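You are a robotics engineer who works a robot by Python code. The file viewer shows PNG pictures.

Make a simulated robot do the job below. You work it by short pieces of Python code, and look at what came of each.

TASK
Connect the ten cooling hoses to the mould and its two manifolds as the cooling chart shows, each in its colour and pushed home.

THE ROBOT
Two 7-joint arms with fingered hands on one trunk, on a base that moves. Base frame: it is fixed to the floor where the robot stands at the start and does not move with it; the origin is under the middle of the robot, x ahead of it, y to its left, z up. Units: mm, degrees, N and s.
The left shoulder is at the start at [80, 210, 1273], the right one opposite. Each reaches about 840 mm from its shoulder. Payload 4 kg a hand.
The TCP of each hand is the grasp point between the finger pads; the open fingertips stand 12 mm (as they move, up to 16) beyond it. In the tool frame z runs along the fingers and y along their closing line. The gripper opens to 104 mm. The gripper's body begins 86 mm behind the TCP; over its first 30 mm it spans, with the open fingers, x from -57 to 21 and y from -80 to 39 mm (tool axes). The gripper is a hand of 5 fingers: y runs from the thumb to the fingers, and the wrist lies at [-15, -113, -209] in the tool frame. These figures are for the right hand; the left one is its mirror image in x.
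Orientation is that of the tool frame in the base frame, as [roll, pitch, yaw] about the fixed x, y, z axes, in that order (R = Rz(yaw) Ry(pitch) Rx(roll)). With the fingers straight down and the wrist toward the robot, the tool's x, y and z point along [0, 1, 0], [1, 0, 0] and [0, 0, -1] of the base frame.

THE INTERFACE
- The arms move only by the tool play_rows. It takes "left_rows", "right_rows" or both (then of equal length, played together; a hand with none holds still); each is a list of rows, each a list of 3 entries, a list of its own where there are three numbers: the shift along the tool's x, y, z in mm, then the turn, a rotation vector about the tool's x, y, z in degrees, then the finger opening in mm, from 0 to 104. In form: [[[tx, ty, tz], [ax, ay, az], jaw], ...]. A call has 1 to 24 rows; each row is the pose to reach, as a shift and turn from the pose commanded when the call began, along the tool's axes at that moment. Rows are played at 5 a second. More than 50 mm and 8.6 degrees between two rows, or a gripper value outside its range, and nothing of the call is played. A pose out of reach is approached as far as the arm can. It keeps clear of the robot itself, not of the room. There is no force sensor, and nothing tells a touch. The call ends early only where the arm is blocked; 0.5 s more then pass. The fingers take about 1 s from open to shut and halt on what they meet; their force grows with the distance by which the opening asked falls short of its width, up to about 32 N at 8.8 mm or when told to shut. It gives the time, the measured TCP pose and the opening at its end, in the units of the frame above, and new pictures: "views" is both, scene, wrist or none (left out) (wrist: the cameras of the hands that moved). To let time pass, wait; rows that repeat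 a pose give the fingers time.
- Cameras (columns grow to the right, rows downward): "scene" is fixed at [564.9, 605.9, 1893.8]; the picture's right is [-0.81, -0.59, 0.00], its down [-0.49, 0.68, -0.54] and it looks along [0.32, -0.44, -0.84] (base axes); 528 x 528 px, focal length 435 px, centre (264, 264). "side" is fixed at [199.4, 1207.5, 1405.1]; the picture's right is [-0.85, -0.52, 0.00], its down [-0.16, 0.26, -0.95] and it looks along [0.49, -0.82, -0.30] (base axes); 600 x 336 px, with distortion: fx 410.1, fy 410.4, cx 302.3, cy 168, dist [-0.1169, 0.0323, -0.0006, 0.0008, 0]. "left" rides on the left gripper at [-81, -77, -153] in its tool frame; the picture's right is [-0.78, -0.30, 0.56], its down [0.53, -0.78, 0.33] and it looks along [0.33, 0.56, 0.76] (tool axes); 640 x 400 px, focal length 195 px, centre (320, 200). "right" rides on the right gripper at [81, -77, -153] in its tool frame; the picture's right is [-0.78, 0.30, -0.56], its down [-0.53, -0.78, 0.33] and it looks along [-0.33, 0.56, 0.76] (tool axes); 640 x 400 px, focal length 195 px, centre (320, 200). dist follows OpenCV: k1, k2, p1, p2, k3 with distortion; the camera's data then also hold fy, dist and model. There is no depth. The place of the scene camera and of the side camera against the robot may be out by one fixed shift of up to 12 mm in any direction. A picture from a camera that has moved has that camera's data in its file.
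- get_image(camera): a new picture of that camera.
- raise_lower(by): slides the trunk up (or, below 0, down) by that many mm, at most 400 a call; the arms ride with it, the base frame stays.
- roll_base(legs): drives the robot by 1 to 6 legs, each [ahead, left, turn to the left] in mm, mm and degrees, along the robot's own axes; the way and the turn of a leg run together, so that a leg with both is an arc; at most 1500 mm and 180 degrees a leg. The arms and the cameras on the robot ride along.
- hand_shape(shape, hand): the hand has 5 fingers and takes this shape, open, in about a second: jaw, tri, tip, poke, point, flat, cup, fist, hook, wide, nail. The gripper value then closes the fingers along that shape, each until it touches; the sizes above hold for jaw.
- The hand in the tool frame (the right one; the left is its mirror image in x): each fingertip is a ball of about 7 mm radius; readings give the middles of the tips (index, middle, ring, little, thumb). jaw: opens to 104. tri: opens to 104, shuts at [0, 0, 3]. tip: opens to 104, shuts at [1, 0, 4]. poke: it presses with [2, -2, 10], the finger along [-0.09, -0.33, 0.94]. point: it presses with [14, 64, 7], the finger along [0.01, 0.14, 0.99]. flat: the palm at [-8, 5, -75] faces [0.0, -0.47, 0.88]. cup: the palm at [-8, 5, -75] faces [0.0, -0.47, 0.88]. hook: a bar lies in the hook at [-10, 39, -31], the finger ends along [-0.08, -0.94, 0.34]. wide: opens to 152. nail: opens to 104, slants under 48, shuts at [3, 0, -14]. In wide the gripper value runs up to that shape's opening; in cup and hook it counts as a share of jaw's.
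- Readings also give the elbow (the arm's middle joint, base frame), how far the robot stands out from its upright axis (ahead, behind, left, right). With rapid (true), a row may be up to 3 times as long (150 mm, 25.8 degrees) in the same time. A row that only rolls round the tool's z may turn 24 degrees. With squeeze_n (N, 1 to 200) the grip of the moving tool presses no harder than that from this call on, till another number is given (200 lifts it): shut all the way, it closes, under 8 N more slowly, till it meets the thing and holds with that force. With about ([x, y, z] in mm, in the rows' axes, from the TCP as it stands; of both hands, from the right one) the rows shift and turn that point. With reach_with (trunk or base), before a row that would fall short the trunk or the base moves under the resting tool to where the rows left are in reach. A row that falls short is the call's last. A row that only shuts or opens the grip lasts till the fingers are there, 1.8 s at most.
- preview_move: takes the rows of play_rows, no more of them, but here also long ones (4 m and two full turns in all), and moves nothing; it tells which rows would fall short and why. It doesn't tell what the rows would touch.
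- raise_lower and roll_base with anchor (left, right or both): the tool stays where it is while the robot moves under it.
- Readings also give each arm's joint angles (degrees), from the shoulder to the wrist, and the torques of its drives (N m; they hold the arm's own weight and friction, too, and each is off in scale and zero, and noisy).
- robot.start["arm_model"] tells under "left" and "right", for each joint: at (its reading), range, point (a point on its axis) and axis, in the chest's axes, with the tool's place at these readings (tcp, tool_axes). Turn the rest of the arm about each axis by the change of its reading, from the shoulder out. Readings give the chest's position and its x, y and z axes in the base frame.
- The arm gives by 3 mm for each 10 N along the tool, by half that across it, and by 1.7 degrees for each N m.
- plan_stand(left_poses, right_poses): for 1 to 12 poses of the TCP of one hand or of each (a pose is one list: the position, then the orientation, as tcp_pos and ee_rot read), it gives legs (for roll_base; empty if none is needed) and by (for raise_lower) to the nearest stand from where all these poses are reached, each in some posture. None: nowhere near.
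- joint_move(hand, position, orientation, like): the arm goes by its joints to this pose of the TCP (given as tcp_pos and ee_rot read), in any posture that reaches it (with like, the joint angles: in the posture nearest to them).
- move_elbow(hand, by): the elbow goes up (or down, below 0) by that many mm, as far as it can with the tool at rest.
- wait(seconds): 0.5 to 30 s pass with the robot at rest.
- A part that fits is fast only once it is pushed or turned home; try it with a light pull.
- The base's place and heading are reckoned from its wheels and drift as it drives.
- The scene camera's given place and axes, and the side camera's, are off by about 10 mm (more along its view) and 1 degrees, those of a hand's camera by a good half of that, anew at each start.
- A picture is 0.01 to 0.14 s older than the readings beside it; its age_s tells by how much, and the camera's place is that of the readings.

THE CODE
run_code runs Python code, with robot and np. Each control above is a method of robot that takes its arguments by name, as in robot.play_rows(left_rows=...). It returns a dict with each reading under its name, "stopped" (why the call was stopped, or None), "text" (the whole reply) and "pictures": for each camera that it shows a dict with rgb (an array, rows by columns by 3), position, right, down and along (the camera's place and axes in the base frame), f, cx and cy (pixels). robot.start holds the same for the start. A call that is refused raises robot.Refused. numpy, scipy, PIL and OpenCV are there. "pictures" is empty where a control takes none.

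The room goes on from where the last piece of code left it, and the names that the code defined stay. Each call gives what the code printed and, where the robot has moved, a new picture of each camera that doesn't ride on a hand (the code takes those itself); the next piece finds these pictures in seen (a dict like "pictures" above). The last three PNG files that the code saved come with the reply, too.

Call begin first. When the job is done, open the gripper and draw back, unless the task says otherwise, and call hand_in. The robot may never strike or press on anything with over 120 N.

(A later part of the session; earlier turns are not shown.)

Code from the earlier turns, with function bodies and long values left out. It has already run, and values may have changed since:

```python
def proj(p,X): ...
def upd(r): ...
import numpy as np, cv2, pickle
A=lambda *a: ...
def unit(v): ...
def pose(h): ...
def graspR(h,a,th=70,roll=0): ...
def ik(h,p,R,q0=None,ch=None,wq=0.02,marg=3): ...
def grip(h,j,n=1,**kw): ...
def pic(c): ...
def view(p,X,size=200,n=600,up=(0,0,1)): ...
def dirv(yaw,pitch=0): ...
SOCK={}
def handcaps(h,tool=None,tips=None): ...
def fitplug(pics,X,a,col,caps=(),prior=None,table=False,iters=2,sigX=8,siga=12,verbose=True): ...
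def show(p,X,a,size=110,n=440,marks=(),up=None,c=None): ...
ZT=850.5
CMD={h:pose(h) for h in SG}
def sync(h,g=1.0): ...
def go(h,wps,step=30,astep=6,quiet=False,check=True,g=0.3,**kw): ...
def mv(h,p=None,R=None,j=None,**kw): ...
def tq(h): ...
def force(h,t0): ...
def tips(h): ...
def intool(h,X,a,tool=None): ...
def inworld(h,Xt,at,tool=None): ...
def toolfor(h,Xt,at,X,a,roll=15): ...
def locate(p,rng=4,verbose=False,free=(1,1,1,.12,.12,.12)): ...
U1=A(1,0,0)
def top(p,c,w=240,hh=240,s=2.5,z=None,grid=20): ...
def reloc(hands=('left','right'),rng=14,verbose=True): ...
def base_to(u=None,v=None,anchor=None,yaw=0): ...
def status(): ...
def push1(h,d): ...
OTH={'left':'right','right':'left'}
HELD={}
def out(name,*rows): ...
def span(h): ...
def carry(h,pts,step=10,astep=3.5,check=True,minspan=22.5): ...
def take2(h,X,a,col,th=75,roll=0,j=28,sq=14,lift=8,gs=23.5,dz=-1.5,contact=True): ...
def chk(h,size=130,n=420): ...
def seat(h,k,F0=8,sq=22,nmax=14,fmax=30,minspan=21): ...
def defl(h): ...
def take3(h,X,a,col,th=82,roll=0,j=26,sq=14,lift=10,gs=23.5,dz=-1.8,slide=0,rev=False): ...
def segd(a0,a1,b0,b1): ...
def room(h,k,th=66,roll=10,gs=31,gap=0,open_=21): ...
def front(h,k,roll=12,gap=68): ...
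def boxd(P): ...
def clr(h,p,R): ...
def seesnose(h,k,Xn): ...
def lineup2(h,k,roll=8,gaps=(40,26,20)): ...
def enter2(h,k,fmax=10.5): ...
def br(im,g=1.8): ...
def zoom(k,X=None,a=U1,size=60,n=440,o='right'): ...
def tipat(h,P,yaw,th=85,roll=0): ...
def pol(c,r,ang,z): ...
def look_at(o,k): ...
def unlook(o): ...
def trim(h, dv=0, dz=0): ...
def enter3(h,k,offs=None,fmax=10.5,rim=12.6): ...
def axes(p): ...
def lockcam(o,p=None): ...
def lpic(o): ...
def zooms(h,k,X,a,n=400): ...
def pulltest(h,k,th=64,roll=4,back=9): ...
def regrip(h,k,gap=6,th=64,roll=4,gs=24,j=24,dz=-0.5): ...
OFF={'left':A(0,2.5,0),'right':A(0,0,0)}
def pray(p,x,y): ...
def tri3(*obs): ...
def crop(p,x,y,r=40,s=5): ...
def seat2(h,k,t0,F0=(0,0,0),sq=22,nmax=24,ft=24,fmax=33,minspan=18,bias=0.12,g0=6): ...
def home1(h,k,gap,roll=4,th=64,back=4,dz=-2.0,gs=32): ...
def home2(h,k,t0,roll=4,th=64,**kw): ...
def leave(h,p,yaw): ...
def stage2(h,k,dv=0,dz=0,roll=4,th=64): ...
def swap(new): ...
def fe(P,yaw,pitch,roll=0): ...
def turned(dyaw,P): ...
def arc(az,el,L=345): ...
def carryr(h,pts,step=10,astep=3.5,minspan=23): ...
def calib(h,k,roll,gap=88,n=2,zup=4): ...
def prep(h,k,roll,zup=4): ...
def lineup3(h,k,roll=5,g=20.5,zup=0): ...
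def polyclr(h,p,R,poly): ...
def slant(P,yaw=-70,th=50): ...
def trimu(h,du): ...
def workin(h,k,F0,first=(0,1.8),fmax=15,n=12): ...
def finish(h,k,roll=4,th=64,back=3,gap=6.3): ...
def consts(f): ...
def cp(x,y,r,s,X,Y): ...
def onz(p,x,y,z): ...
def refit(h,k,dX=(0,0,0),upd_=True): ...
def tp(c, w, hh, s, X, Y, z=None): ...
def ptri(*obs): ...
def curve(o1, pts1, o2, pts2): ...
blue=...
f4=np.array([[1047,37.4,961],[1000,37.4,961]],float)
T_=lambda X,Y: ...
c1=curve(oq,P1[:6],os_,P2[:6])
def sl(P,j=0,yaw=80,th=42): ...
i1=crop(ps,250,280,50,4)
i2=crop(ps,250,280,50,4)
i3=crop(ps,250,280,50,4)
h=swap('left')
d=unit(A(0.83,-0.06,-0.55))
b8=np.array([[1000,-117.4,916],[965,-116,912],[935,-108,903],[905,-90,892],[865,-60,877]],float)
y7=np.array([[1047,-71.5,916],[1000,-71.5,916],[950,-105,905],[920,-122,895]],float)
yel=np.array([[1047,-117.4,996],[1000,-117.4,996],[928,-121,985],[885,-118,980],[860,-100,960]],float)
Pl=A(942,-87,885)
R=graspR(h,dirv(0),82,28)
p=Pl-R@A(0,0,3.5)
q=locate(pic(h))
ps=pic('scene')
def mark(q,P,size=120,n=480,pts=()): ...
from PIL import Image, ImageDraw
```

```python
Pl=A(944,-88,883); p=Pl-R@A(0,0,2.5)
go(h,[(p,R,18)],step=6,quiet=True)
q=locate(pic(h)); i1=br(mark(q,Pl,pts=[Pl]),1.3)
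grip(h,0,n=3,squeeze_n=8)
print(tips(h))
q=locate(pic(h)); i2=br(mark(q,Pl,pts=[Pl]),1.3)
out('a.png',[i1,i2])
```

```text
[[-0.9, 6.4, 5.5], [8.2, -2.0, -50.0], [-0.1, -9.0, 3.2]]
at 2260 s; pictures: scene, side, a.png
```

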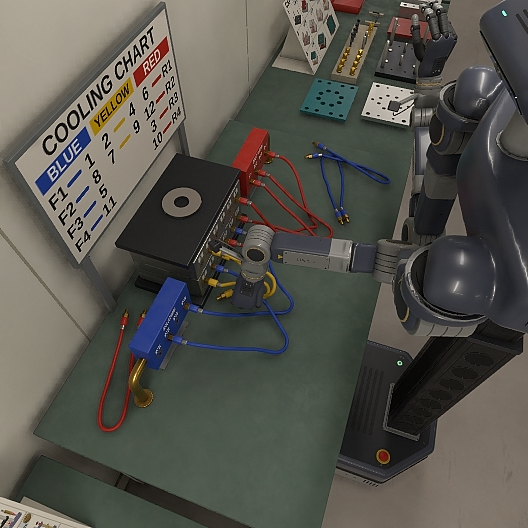

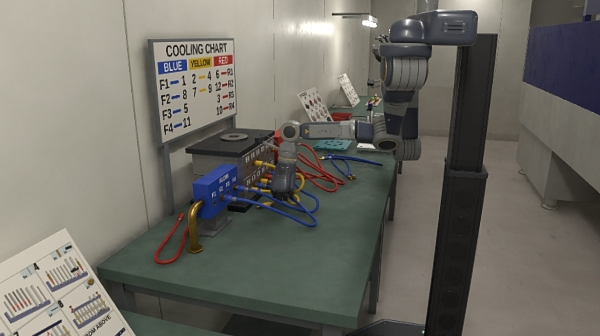

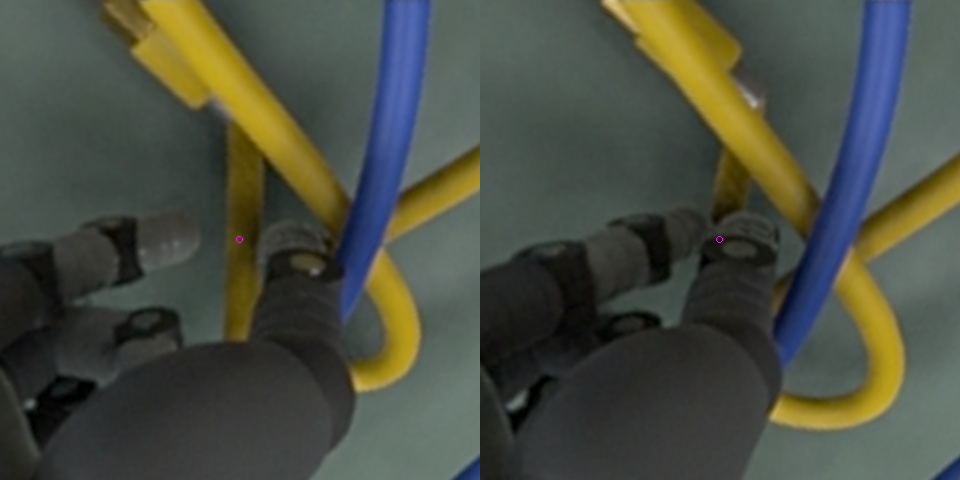

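```python
go(h,[(p+A(0,28,10),R,0)],step=6,quiet=True)
q=locate(pic(h)); ps=pic('scene')
out('a.png',[br(mark(q,Pl,pts=[Pl]),1.3),crop(ps,240,285,40,6)])
```

```text
at 2262 s; pictures: scene, side, a.png
```

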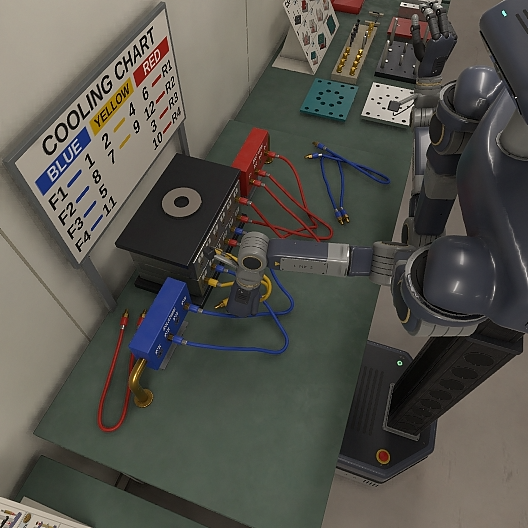

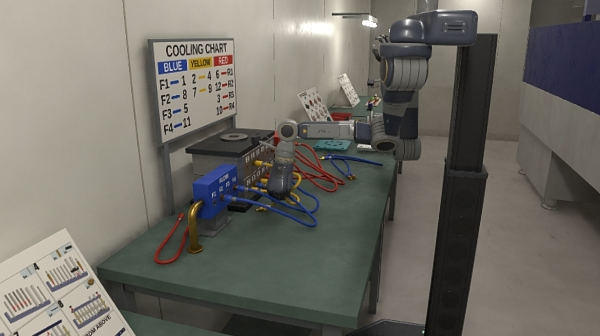

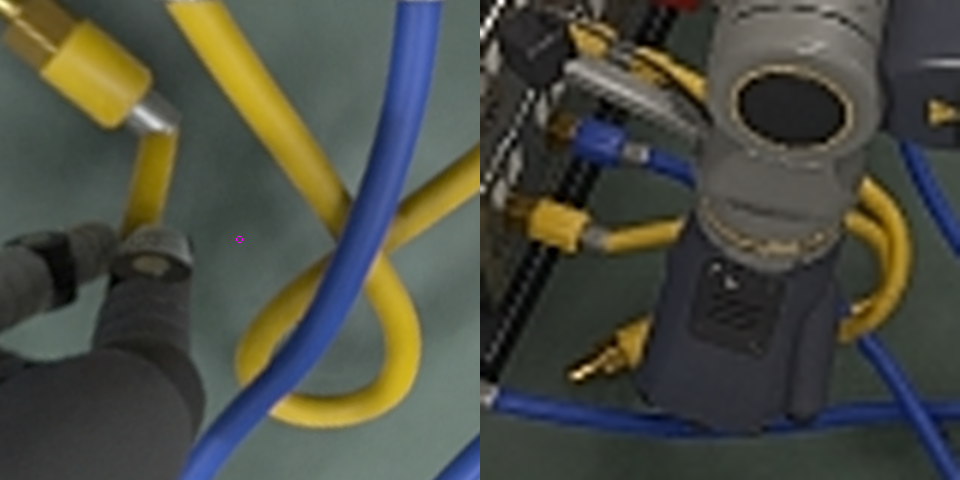

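```python
R2=graspR(h,dirv(0),82,18)
go(h,[(A(925,-26,884),R2,0),(A(923,-24,872),R2,0)],step=5,quiet=True)
q=locate(pic(h)); i1=br(mark(q,A(950,-40,865),size=150,n=420),1.3)
grip(h,16,n=3)
q=locate(pic(h)); i2=br(mark(q,A(950,-40,865),size=150,n=420),1.3)
go(h,[(A(923,-24,872)-50*R2[:,2]+A(8,0,0),R2,16),(A(930,10,1020),R2,16)],step=6,quiet=True)
q=locate(pic(h)); i3=top(q,(950,-50),200,200,2.1)
out('a.png',[i1,i2,i3])
```

```text
at 2274 s; pictures: scene, side, a.png
```

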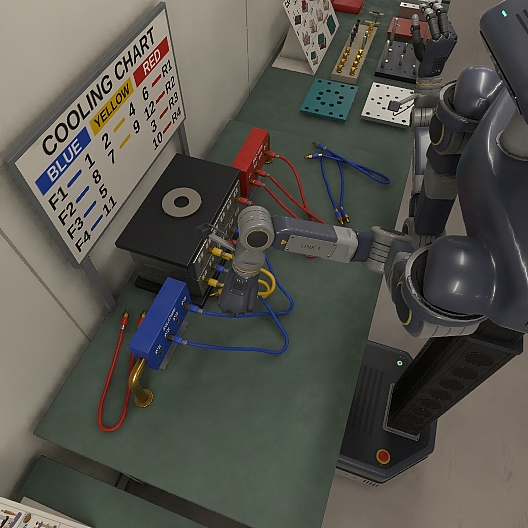

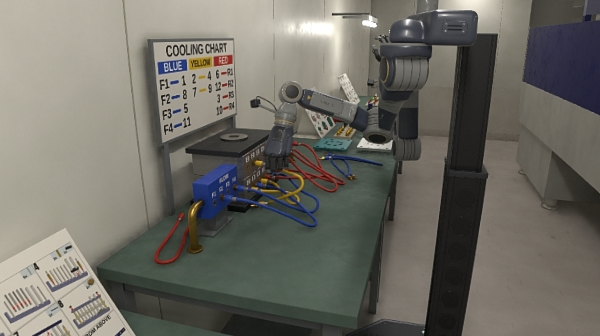

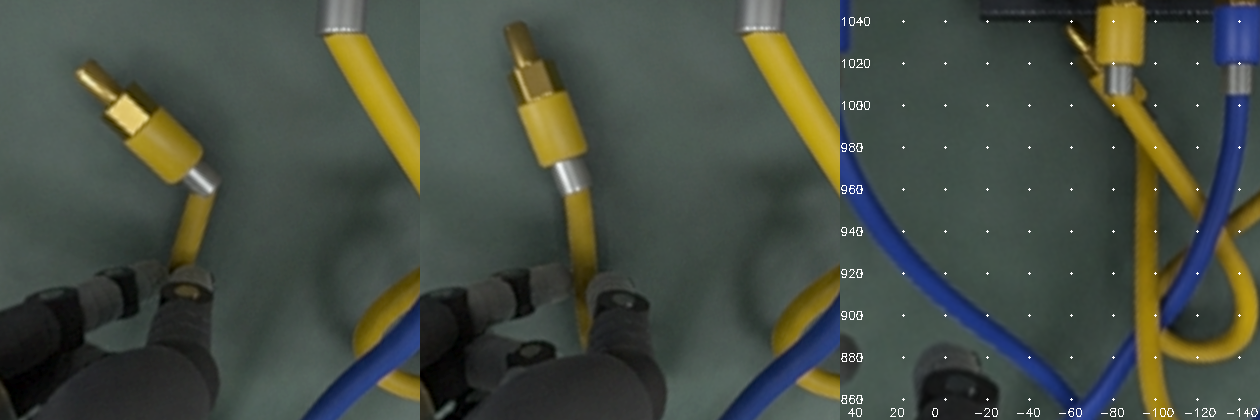

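```python
qL=q
go(h,[(A(900,10,1110),R2,16)],step=14,quiet=True)
upd(robot.hand_shape(shape='tri',hand=h)); grip(h,20)
go(h,[(A(880,120,1090),R2,20)],step=14,quiet=True)
q=locate(pic(h)); ps=pic('scene'); status()
out('a.png',[top(qL,(930,-110),260,260,2.2),top(q,(930,-110),260,260,2.2)])
```

```text
right [ 703.4 -653.4 1388.9] q [ 66.  -5.   8. 122.  -8.  40.  34.] elbow [ 544.6 -307.9 1037.3]
left [ 881.7  120.4 1089.6] q [-54.  62.  75. 117. -76. -95.  37.] elbow [ 692.9 -154.  1190.7]
at 2282 s; pictures: scene, side, a.png
```

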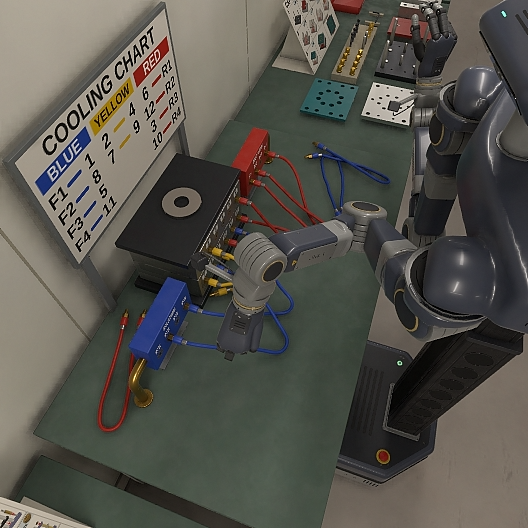

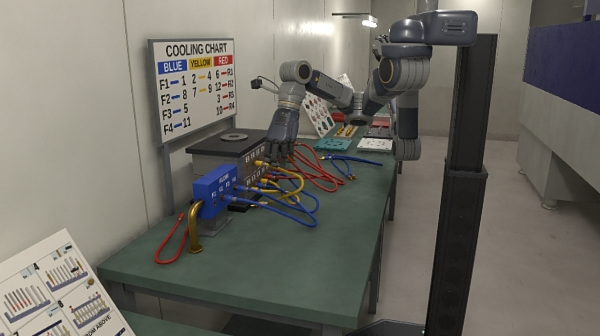

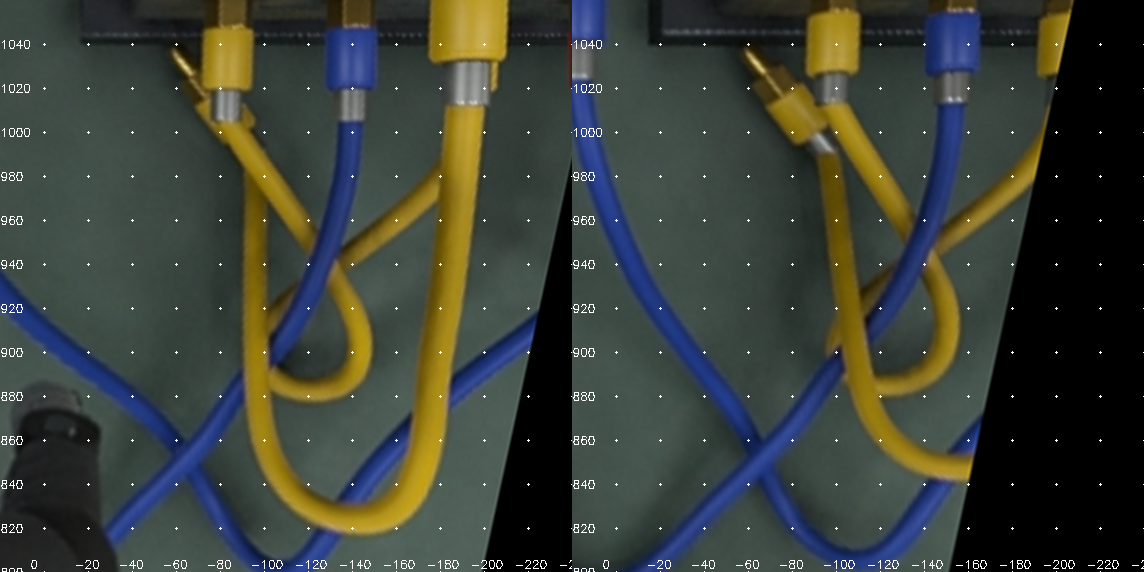

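```python
T_=lambda X,Y: tp((930,-110),260,260,2.2,X,Y)
o1=pray(qL,320,200)[0]; o2=pray(q,320,200)[0]
L1=[(254,200),(254,240),(254,280),(255,330),(258,400),(268,460)]
L2=[(828,155),(836,220),(846,290),(856,350),(870,400),(900,445)]
c1=curve(o1,[T_(*x) for x in L1],o2,[T_(x-572,y) for x,y in L2]); print(c1.round(0))
R=graspR(h,dirv(0),75,28)
Pl=A(950,-90,884); p=Pl-R@A(0,0,1)
go(h,[(p-150*R[:,2],R,20)],step=14,quiet=True)
upd(robot.move_elbow(hand=h,by=-110)); status()
print([round(float(polyclr(h,p,R,x))) for x in (yel,y7,b8,blue,f4)],min(clr(h,p,R)))
go(h,[(p-45*R[:,2],R,20)],step=12,quiet=True)
q=locate(pic(h)); status()
out('a.png',[br(mark(q,Pl,pts=[Pl,*c1]),1.3)])
```

```text
[[970. -92. 874.]
 [953. -90. 882.]
 [938. -87. 891.]
 [920. -85. 901.]
 [897. -82. 917.]
 [881. -81. 933.]]
right [ 702.2 -652.1 1389.4] q [ 66.  -5.   8. 122.  -8.  40.  34.] elbow [ 541.4 -309.3 1032.9]
left [ 911.9  -20.8 1010.4] q [ -67.   31.   61.  109.  -40. -107.   86.] elbow [ 597.2  -73.5 1071.9]
[4, -3, -1, 9, 95] 33.0
right [ 703.1 -653.1 1390.3] q [ 66.  -5.   8. 122.  -8.  40.  34.] elbow [ 541.4 -309.3 1032.9]
left [939.1 -69.8 921.9] q [-72.  28.  63.  92. -36. -92. 101.] elbow [ 579.8  -65.4 1062.8]
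at 2288 s; pictures: scene, side, a.png
```

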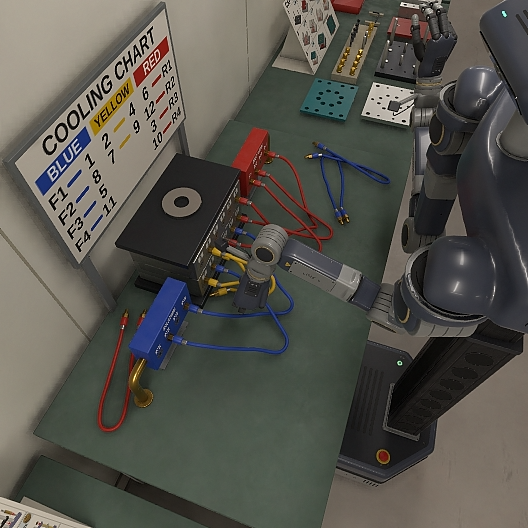

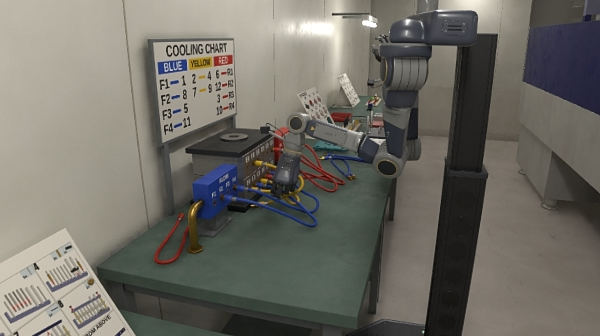

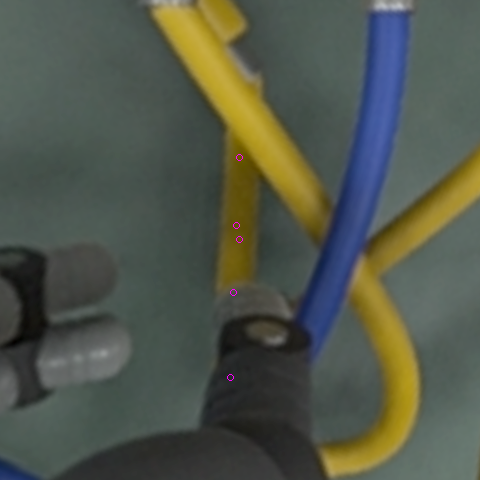

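```python
p=Pl+R@A(0,0,5)
go(h,[(p,R,18)],step=6,quiet=True)
grip(h,0,n=3,squeeze_n=6); print(tips(h))
q=locate(pic(h)); i1=br(mark(q,Pl,size=150,n=420),1.3)
go(h,[(p+A(-8,22,6),R,0)],step=5,quiet=True)
q=locate(pic(h)); i2=br(mark(q,Pl,size=150,n=420),1.3); print(tips(h))
out('a.png',[i1,i2])
```

```text
[[-8.9, 4.6, 5.4], [9.2, 5.2, 4.9], [0.4, -13.9, 3.7]]
[[-9.5, 5.6, 5.1], [9.2, 5.2, 4.9], [0.4, -13.9, 3.7]]
at 2293 s; pictures: scene, side, a.png
```

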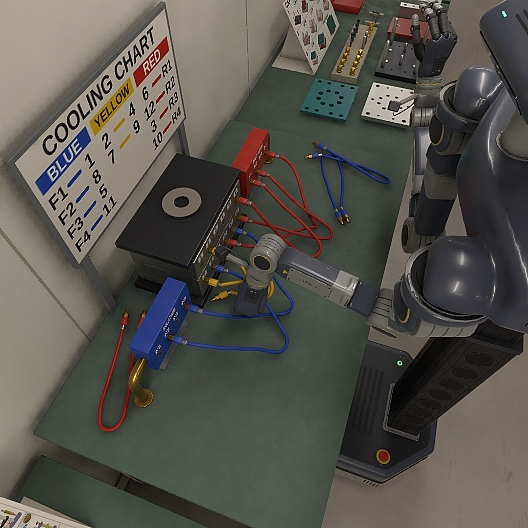

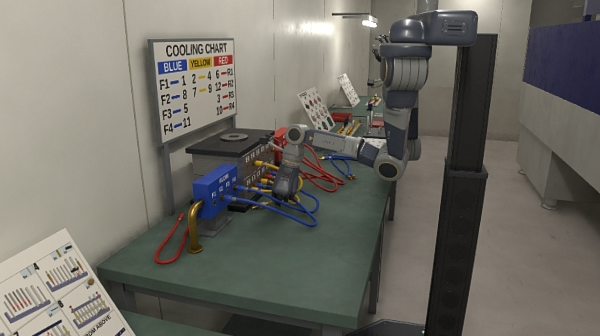

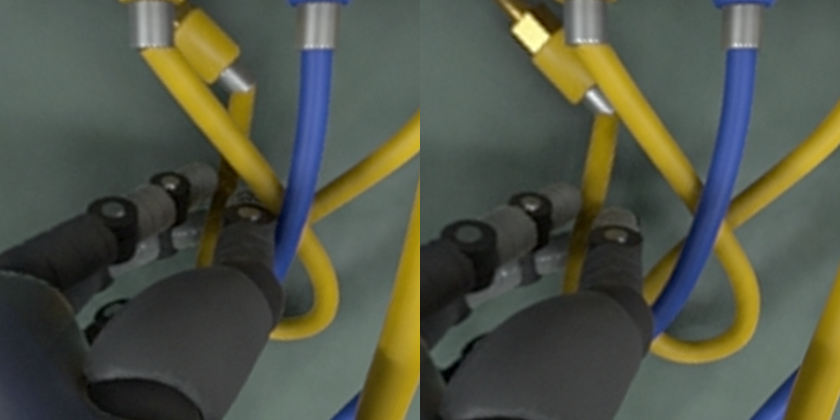

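```python
R3=graspR(h,dirv(0),76,8)
def at3(P,R): return P-R@A(0,0,3.5)
go(h,[(at3(A(925,-40,880),R2),R2,0),(at3(A(915,-28,866),R3),R3,0)],step=5,quiet=True)
q=locate(pic(h)); i1=br(mark(q,A(960,-35,862),size=150,n=420),1.3); print(tips(h))
go(h,[(at3(A(915,-23,864),R3),R3,22)],step=3,quiet=True); grip(h,22,n=3)
q=locate(pic(h)); i2=br(mark(q,A(960,-35,862),size=150,n=420),1.3); print(tips(h))
out('a.png',[i1,i2,top(q,(970,-35),140,140,3)])
```

```text
[[-9.5, 5.6, 5.1], [7.9, 5.3, 5.0], [0.4, -13.9, 3.7]]
[[-7.8, 13.5, 3.1], [7.7, 16.1, 3.3], [-0.3, -14.6, 1.4]]
at 2299 s; pictures: scene, side, a.png
```

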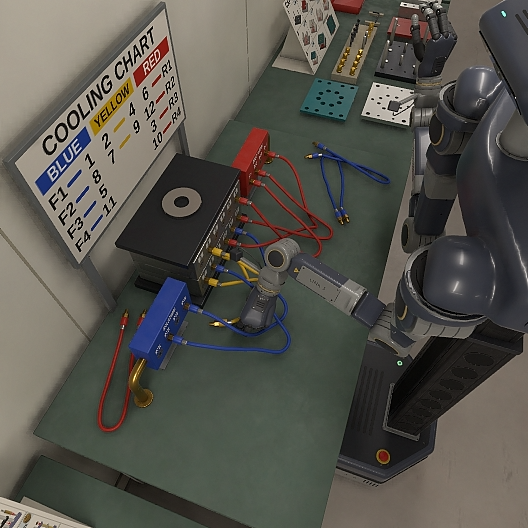

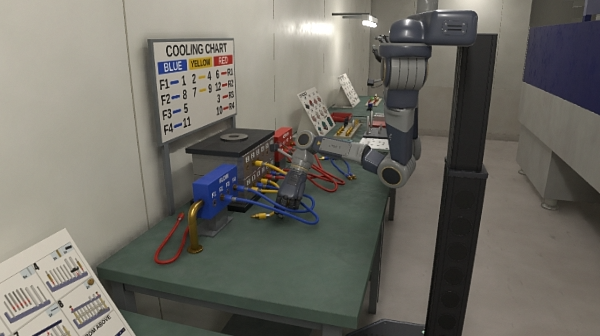

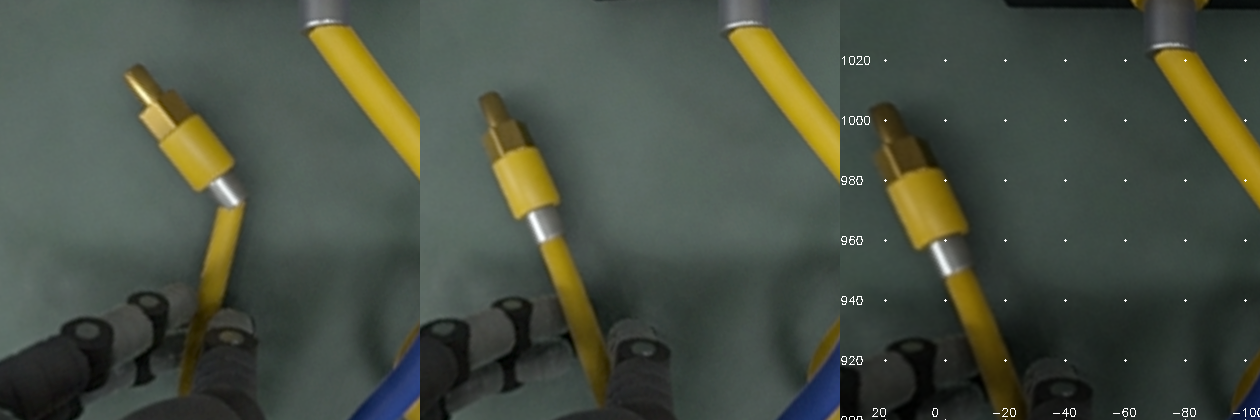

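```python
def fitB(X,a):
    q=locate(pic(h))
    X,a=fitplug([q],X,a,'yellow',caps=handcaps(h),table=True,verbose=False)[:2]
    p,R=pose(h)[:2]
    print('B',X.round(1),'yaw %.0f'%np.degrees(np.arctan2(a[1],a[0])),'sleeve in tool',(R.T@(X-23.5*a-p)).round(1))
    return X,a,br(show(q,X,a,size=130,n=400,c=X-35*a),1.3)
X,a,i0=fitB(A(993,15,860),dirv(22))
R4=graspR(h,dirv(10),76,6)
go(h,[(at3(A(922,-18,863),R4),R4,30)],step=3,quiet=True); grip(h,30,n=2)
X,a,i1=fitB(X,a)
go(h,[(at3(A(937,-12,862),R4),R4,30)],step=3,quiet=True)
X,a,i2=fitB(X,a)
out('a.png',[i0,i1,i2])
```

```text
B [990.4  15.5 857.9] yaw 27 sleeve in tool [-52.6  29.   17.7]
B [992.7  10.1 857.8] yaw 27 sleeve in tool [-48.6   9.5  17.9]
B [993.6   9.8 857.4] yaw 28 sleeve in tool [-38.2   4.4  14.1]
at 2303 s; pictures: scene, side, a.png
```

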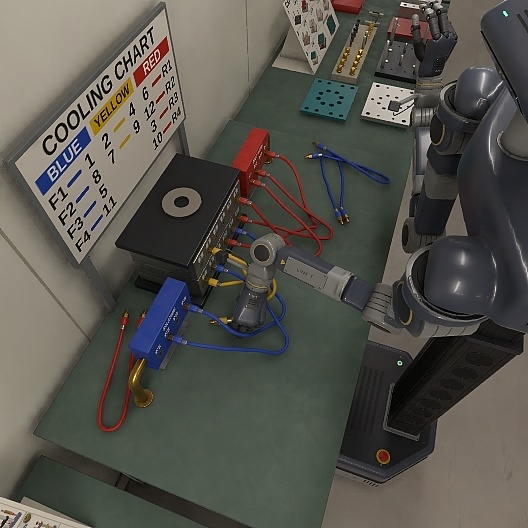

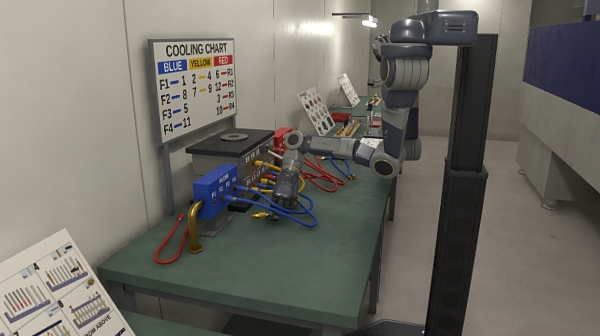

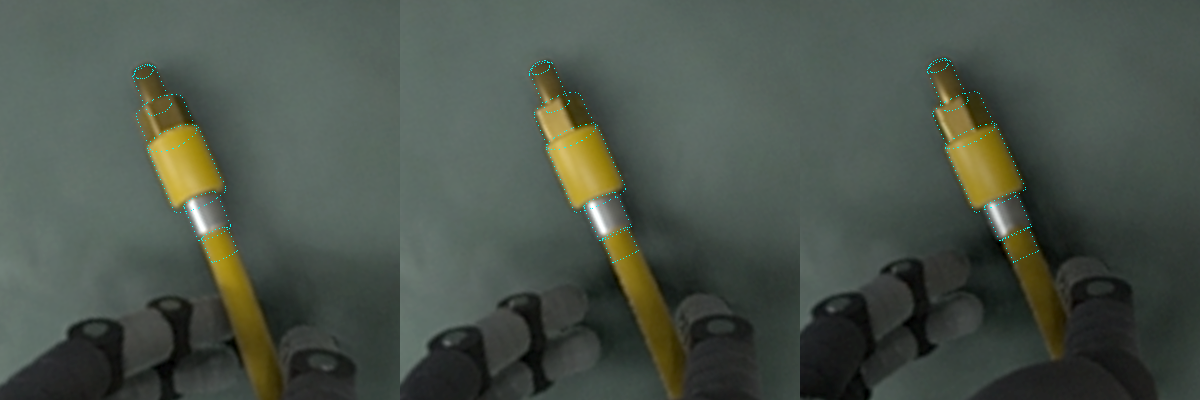

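```python
for yaw in [10,18,26]:
    for th in [62,68,76]:
        R_=graspR(h,dirv(yaw),th,4); p_=at3(X-25*a+A(0,0,3),R_)
        c=clr(h,p_,R_); print(yaw,th,min(c),int(np.argmin(c)),round(float(polyclr(h,p_,R_,f4))),ik(h,p_,R_)[1].round(1))
```

```text
10 62 39.0 15 60 0.0
10 68 21.0 15 56 0.0
10 76 -3.0 15 46 0.0
18 62 30.0 15 63 0.0
18 68 13.0 15 59 0.0
18 76 -10.0 15 48 0.0
26 62 22.0 15 66 0.0
26 68 5.0 15 61 0.0
26 76 -16.0 15 49 0.0
at 2303 s; pictures: none, as the robot has not moved
```

```python
R5=graspR(h,dirv(20),66,3)
ims=[]
for s in [50,38,27]:
    P=X-s*a; P[2]=ZT+12
    go(h,[(at3(P,R5),R5,30)],step=3,quiet=True)
    X,a,i=fitB(X,a); ims.append(i)
    print(min(clr(h,*pose(h)[:2])))
    if np.linalg.norm(X-A(993,10,858))>18: print('moved'); break
out('a.png',ims)
```

```text
B [996.3   4.2 858.4] yaw 27 sleeve in tool [-22.9  -3.2  18.8]
38.0
B [999.6  -5.2 858.5] yaw 29 sleeve in tool [-13.1  -9.   14. ]
27.0
B [1003.2   -9.9  858.7] yaw 28 sleeve in tool [-3.1 -5.  10.1]
11.0
moved
at 2308 s; pictures: scene, side, a.png
```

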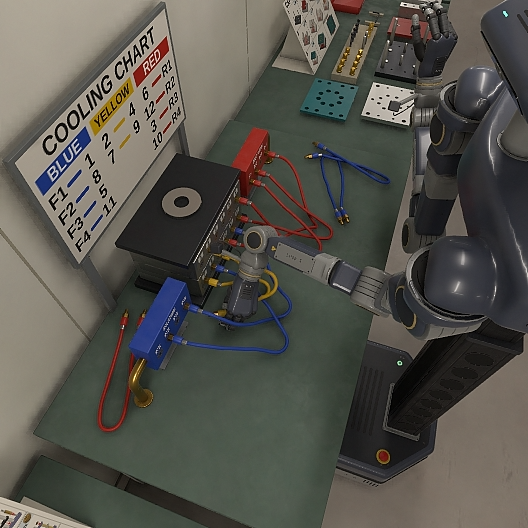

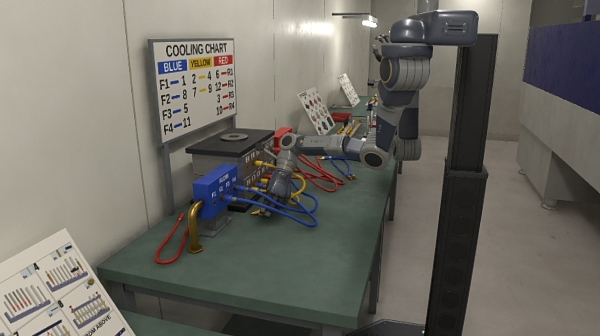

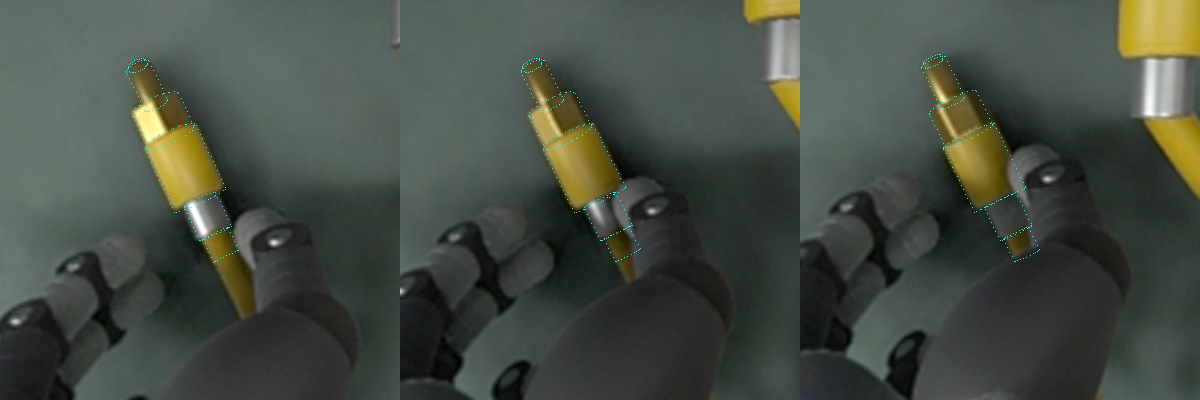

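```python
P=X-25*a+A(0,1.5,0); P[2]=ZT+11
go(h,[(at3(P,R5),R5,24)],step=3,quiet=True)
grip(h,0,n=3,squeeze_n=7); print(span(h),tips(h))
X,a,i0=fitB(X,a)
d=A(-28,-6,0)
go(h,[(at3(P+d+A(0,0,1),R5),R5,0)],step=4,quiet=True)
X,a,i1=fitB(X+d,a)
out('a.png',[i0,i1])
```

```text
27.45 [[-7.7, 14.2, 2.5], [9.0, 14.3, 1.5], [-0.8, -13.2, 2.7]]
B [1003.8   -7.8  858.2] yaw 29 sleeve in tool [-0.3  0.3  6.9]
B [977.  -14.3 858.3] yaw 29 sleeve in tool [-0.6  0.5  6.4]
at 2312 s; pictures: scene, side, a.png
```

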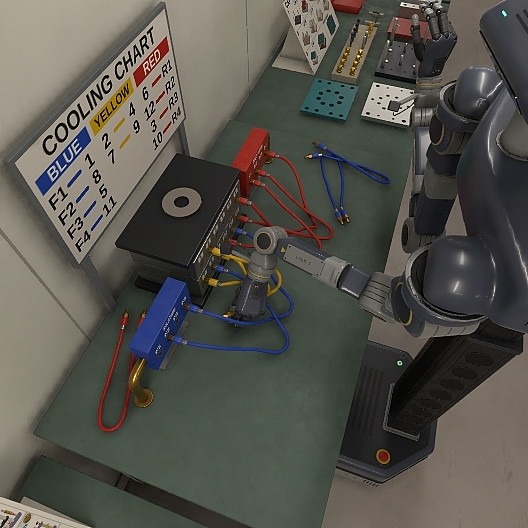

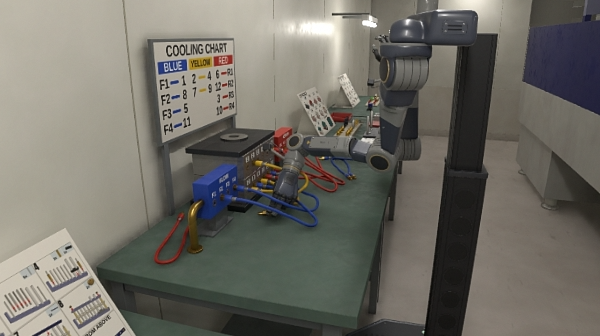

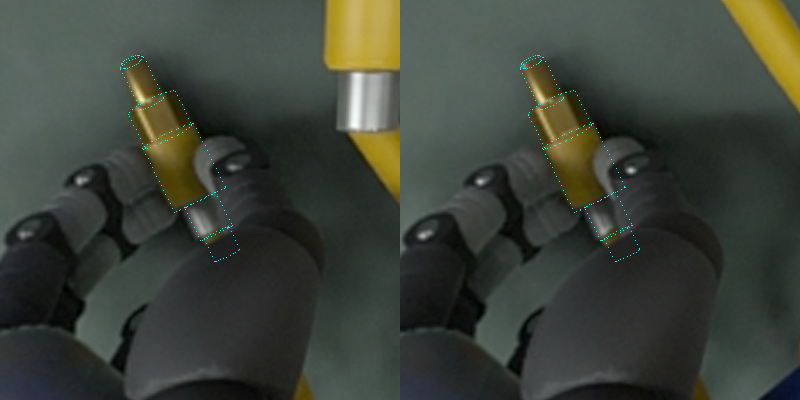

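```python
R6=graspR(h,dirv(22),75,2)
P=X-23.5*a; P[2]=ZT+9.25-1.6
print(min(clr(h,at3(P,R6),R6)))
assert min(clr(h,at3(P,R6),R6))>3
grip(h,23,n=3)
go(h,[(at3(P+A(0,2,0),R6),R6,23)],step=2,astep=3,quiet=True,check=False)
X,a,i0=fitB(X,a)
grip(h,0,n=3,squeeze_n=14); print(span(h),tips(h))
X,a,i1=fitB(X,a)
out('a.png',[i0,i1])
```

```text
4.0
B [980.2 -15.4 859.3] yaw 27 sleeve in tool [-0.  -1.6  6.5]
26.65 [[-9.5, 14.8, 4.2], [8.7, 15.1, 1.6], [0.0, -11.7, 3.0]]
B [981.3 -12.  859.4] yaw 19 sleeve in tool [-2.7  2.2  5.4]
at 2316 s; pictures: scene, side, a.png
```

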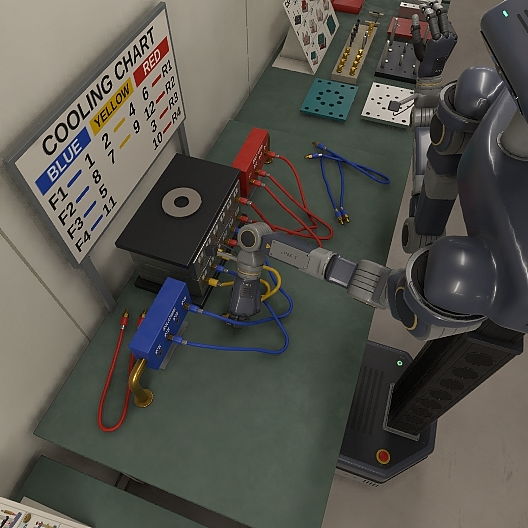

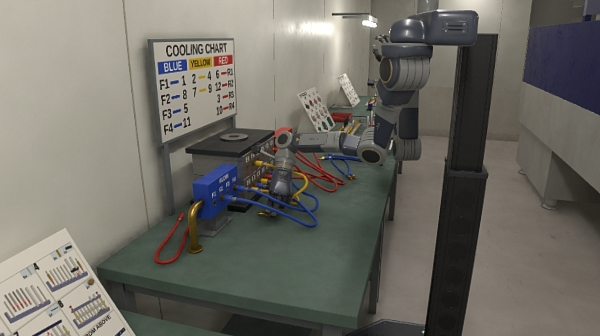

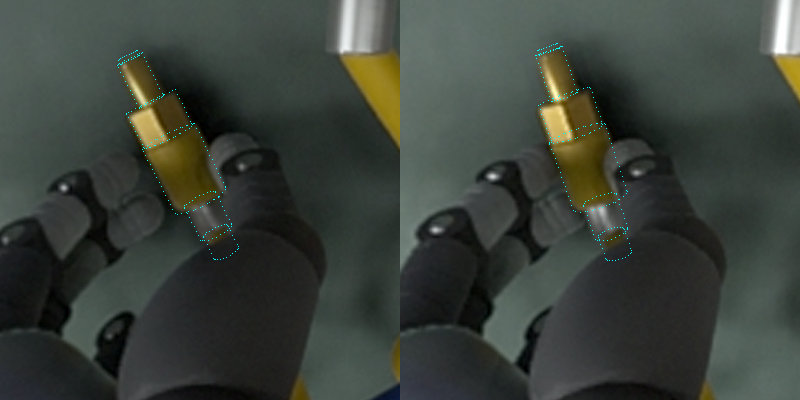

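```python
p,R=pose(h)[:2]; print(p,CMD[h][0], [(p+R@np.array(t)).round(1) for t in tips(h)])
t0=tq(h)
grip(h,22,n=3)
push1(h,A(1.5,1.5,-2.6))
p,R=pose(h)[:2]; print(p, [(p+R@np.array(t)).round(1) for t in tips(h)],force(h,t0))
grip(h,0,n=3,squeeze_n=14); print(span(h),tips(h))
X,a,i1=fitB(X,a)
out('a.png',[i1])
```

```text
[956.1 -23.  864.1] [955.9 -24.1 862.8] [array([960.1,  -5.5, 862. ]), array([943.1, -12.2, 859.7]), array([961.3, -33.6, 861.6])]
[954.4 -22.3 864.4] [array([956.4,  -2.2, 862.6]), array([941.8, -11.7, 858.2]), array([961.8, -39.3, 861.9])] [ 3.   3.8 -4.9]
27.25 [[-9.2, 11.9, 4.7], [8.1, 12.2, 1.1], [0.3, -15.2, 2.1]]
B [982.2 -11.6 859. ] yaw 19 sleeve in tool [-3.4 -1.7  4.2]
at 2319 s; pictures: scene, side, a.png
```

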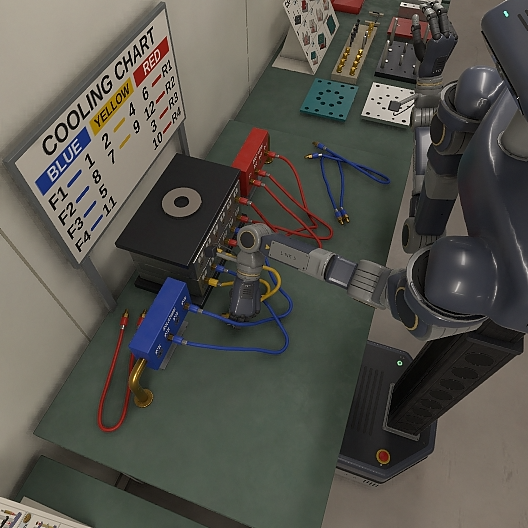

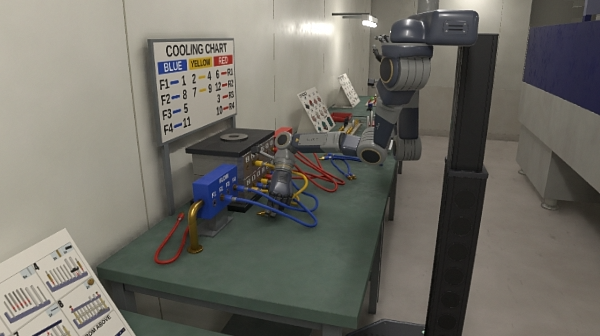

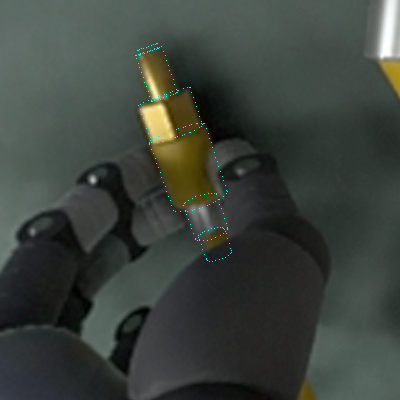

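```python
Xt,at=intool(h,X,a); HELD[h]=(Xt,at,'yellow'); print(Xt,at)
sync(h)
carry(h,[(X+A(-6,-6,25),dirv(15),2),(A(965,-30,950),dirv(5),6),(A(950,-45,1030),dirv(0),4)],minspan=23.5,step=8,astep=3)
ps=pic('scene'); i1=crop(ps,250,280,55,4)
carry(h,[(A(945,-110,1075),dirv(0,5),2),(A(945,-180,1060),dirv(0,3),2),(A(950,-209,1025),dirv(0),4)],minspan=23.5,step=10,astep=3)
ps=pic('scene'); pd=pic('side')
out('a.png',[i1,crop(ps,265,260,55,4),crop(pd,290,165,55,4)])
```

```text
[-26.   -2.9  10.8] [-1.  -0.1  0.3]
   spans [26.4, 26.6, 27.0] at [ 924.5  -44.8 1028.7] q [ -74.   39.   54.   94.  -71. -105.   96.]
   spans [27.0, 27.0, 27.0] at [ 921.6 -206.8 1026.7] q [ -80.   58.   58.   64.  -84. -103.  120.]
at 2332 s; pictures: scene, side, a.png
```

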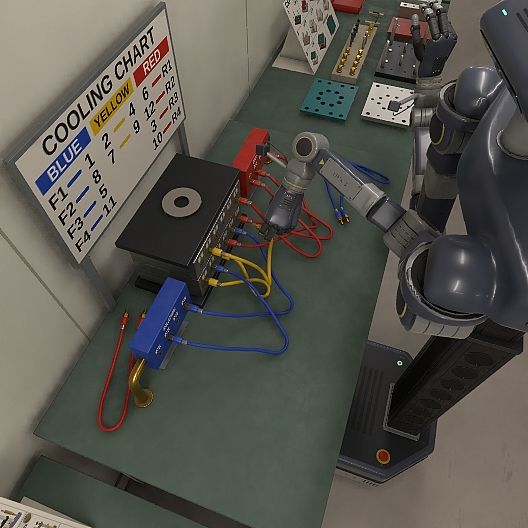

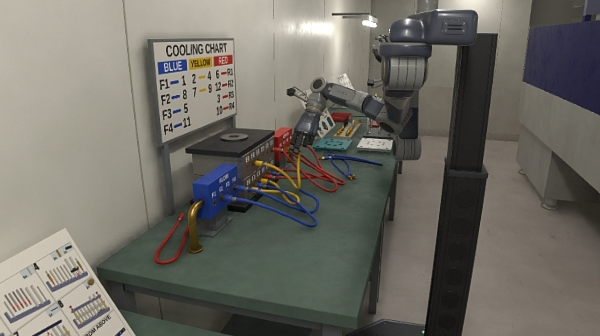

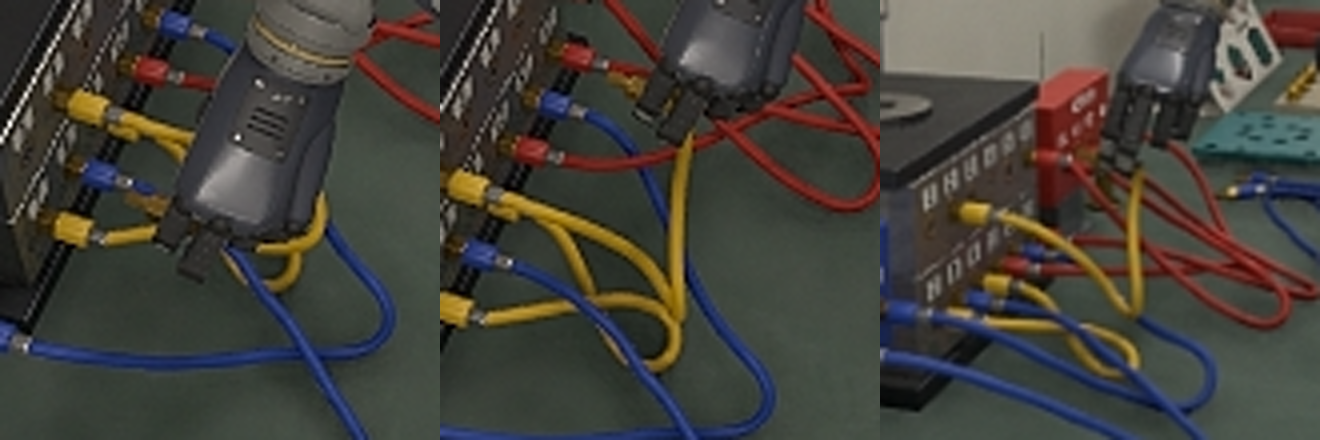

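```python
k='4'
base_to(478,-239,anchor=h)
upd(robot.move_elbow(hand=h,by=-60))
reloc((h,)); status()
carry(h,[(SOCK[k]+A(-90,0,12),U1,5)],minspan=23.5)
look_at(OTH[h],k); lockcam(OTH[h]); OFF[h]=np.zeros(3)
X,a,ims=refit(h,k)
out('a.png',ims)
```

```text
base [ 478.3 -236.9    0.6] None
reloc [9] [0.73, 2.99, 0.16]
reloc [9] [0.01, -0.0, 0.0]
right [ 706.2 -745.7 1389.1] q [ 66.  -5.   8. 122.  -8.  40.  34.] elbow [ 544.3 -403.9 1037.8]
left [ 923.4 -206.  1026. ] q [ -71.   40.   41.   84.  -67. -112.  108.] elbow [ 607.6 -199.1 1093.6]
   spans [27.0] at [ 928.9 -208.6 1011.9] q [ -73.   42.   46.   82.  -68. -108.  109.]
   lock right [-0.3  0.3  1.7] [-0.1  0.  -0. ]
plug [ 957.2 -207.2 1012.1] yaw -5.3 pitch 14.1 cost 2346.9
   real-model [0.4 2.2 3.9] tip [-75.5   0.5  19.5] [0.966, -0.09, 0.244]
at 2340 s; pictures: scene, side, a.png
```

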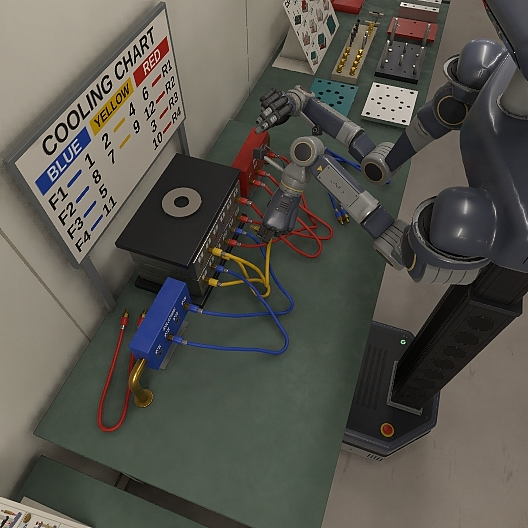

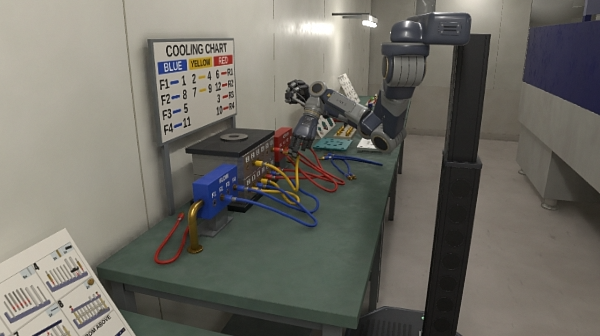

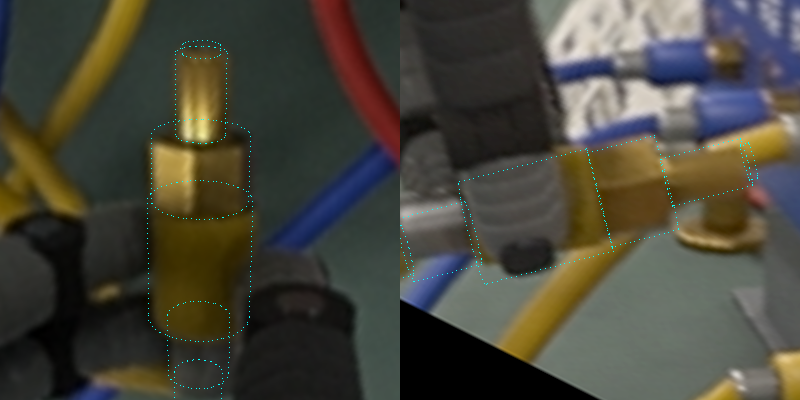

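```python
def sethold(h,X,a):
    Xt,at=intool(h,X,a); HELD[h]=(Xt,at,HELD[h][2]); return Xt,at
def approach(h,k,roll=5,gaps=(75,45,34),zups=(8,3,0)):
    for g,zu in zip(gaps,zups):
        Xt,at=HELD[h][:2]
        p,R=toolfor(h,Xt,at,SOCK[k]-g*U1+A(0,0,zu),U1,roll); mv(h,p,R,step=10,astep=3,quiet=True)
        Xm,am=inworld(h,Xt,at)
        X,a,ims=refit(h,k)
        if np.linalg.norm(X-Xm)>6 or np.degrees(np.arccos(min(1,a@am)))>10: print('big change'); return X,a,ims,False
        sethold(h,X,a)
    return X,a,ims,True
def nearrim(h,k,d=5):
    Xt,at=HELD[h][:2]
    for i in range(2):
        Xm,am=inworld(h,Xt,at); e=Xm+15.5*am-SOCK[k]
        push1(h,A(-d-e[0],-e[1],-e[2])*(1 if i==0 else 0.7))
    Xm,am=inworld(h,Xt,at); print('   tip',(Xm+15.5*am-SOCK[k]).round(1),'span',span(h))
    return list(zooms(h,k,Xm,am))
Xt,at=sethold(h,X,a); print(Xt,at)
p,R=toolfor(h,Xt,at,SOCK[k]-6*U1,U1,5); print(min(clr(h,p,R)),ik(h,p,R))
X,a,ims,ok=approach(h,k)
im2=nearrim(h,k) if ok else []
out('a.png',ims,im2) if ok else out('a.png',ims)
```

```text
[-27.6  -1.    7. ] [-1.  -0.2  0. ]
10.0 (array([ -48.6,   61.8,   45.9,   43.9,  -69.7, -106.9,  111.7]), np.float64(0.014292936372688657))
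plug [ 970.8 -213.2 1005.5] yaw 1.9 pitch -1.7 cost 1735.4
   real-model [-1.6 -2.1  1. ] tip [-61.3  -3.6   8.7] [0.999, 0.034, -0.029]
plug [1003.9 -208.6  999.2] yaw -0.5 pitch -1.3 cost 2706.9
   real-model [ 0.5 -0.6  0.5] tip [-28.3   0.4   2.4] [1.0, -0.009, -0.023]
plug [1014.6 -208.7  996.8] yaw -0.2 pitch -1.5 cost 2836.1
   real-model [ 1.2 -0.4  1.2] tip [-17.6   0.3  -0. ] [1.0, -0.004, -0.026]
   tip [-5.7 -1.6 -1.5] span 26.950000000000003
at 2348 s; pictures: scene, side, a.png
```

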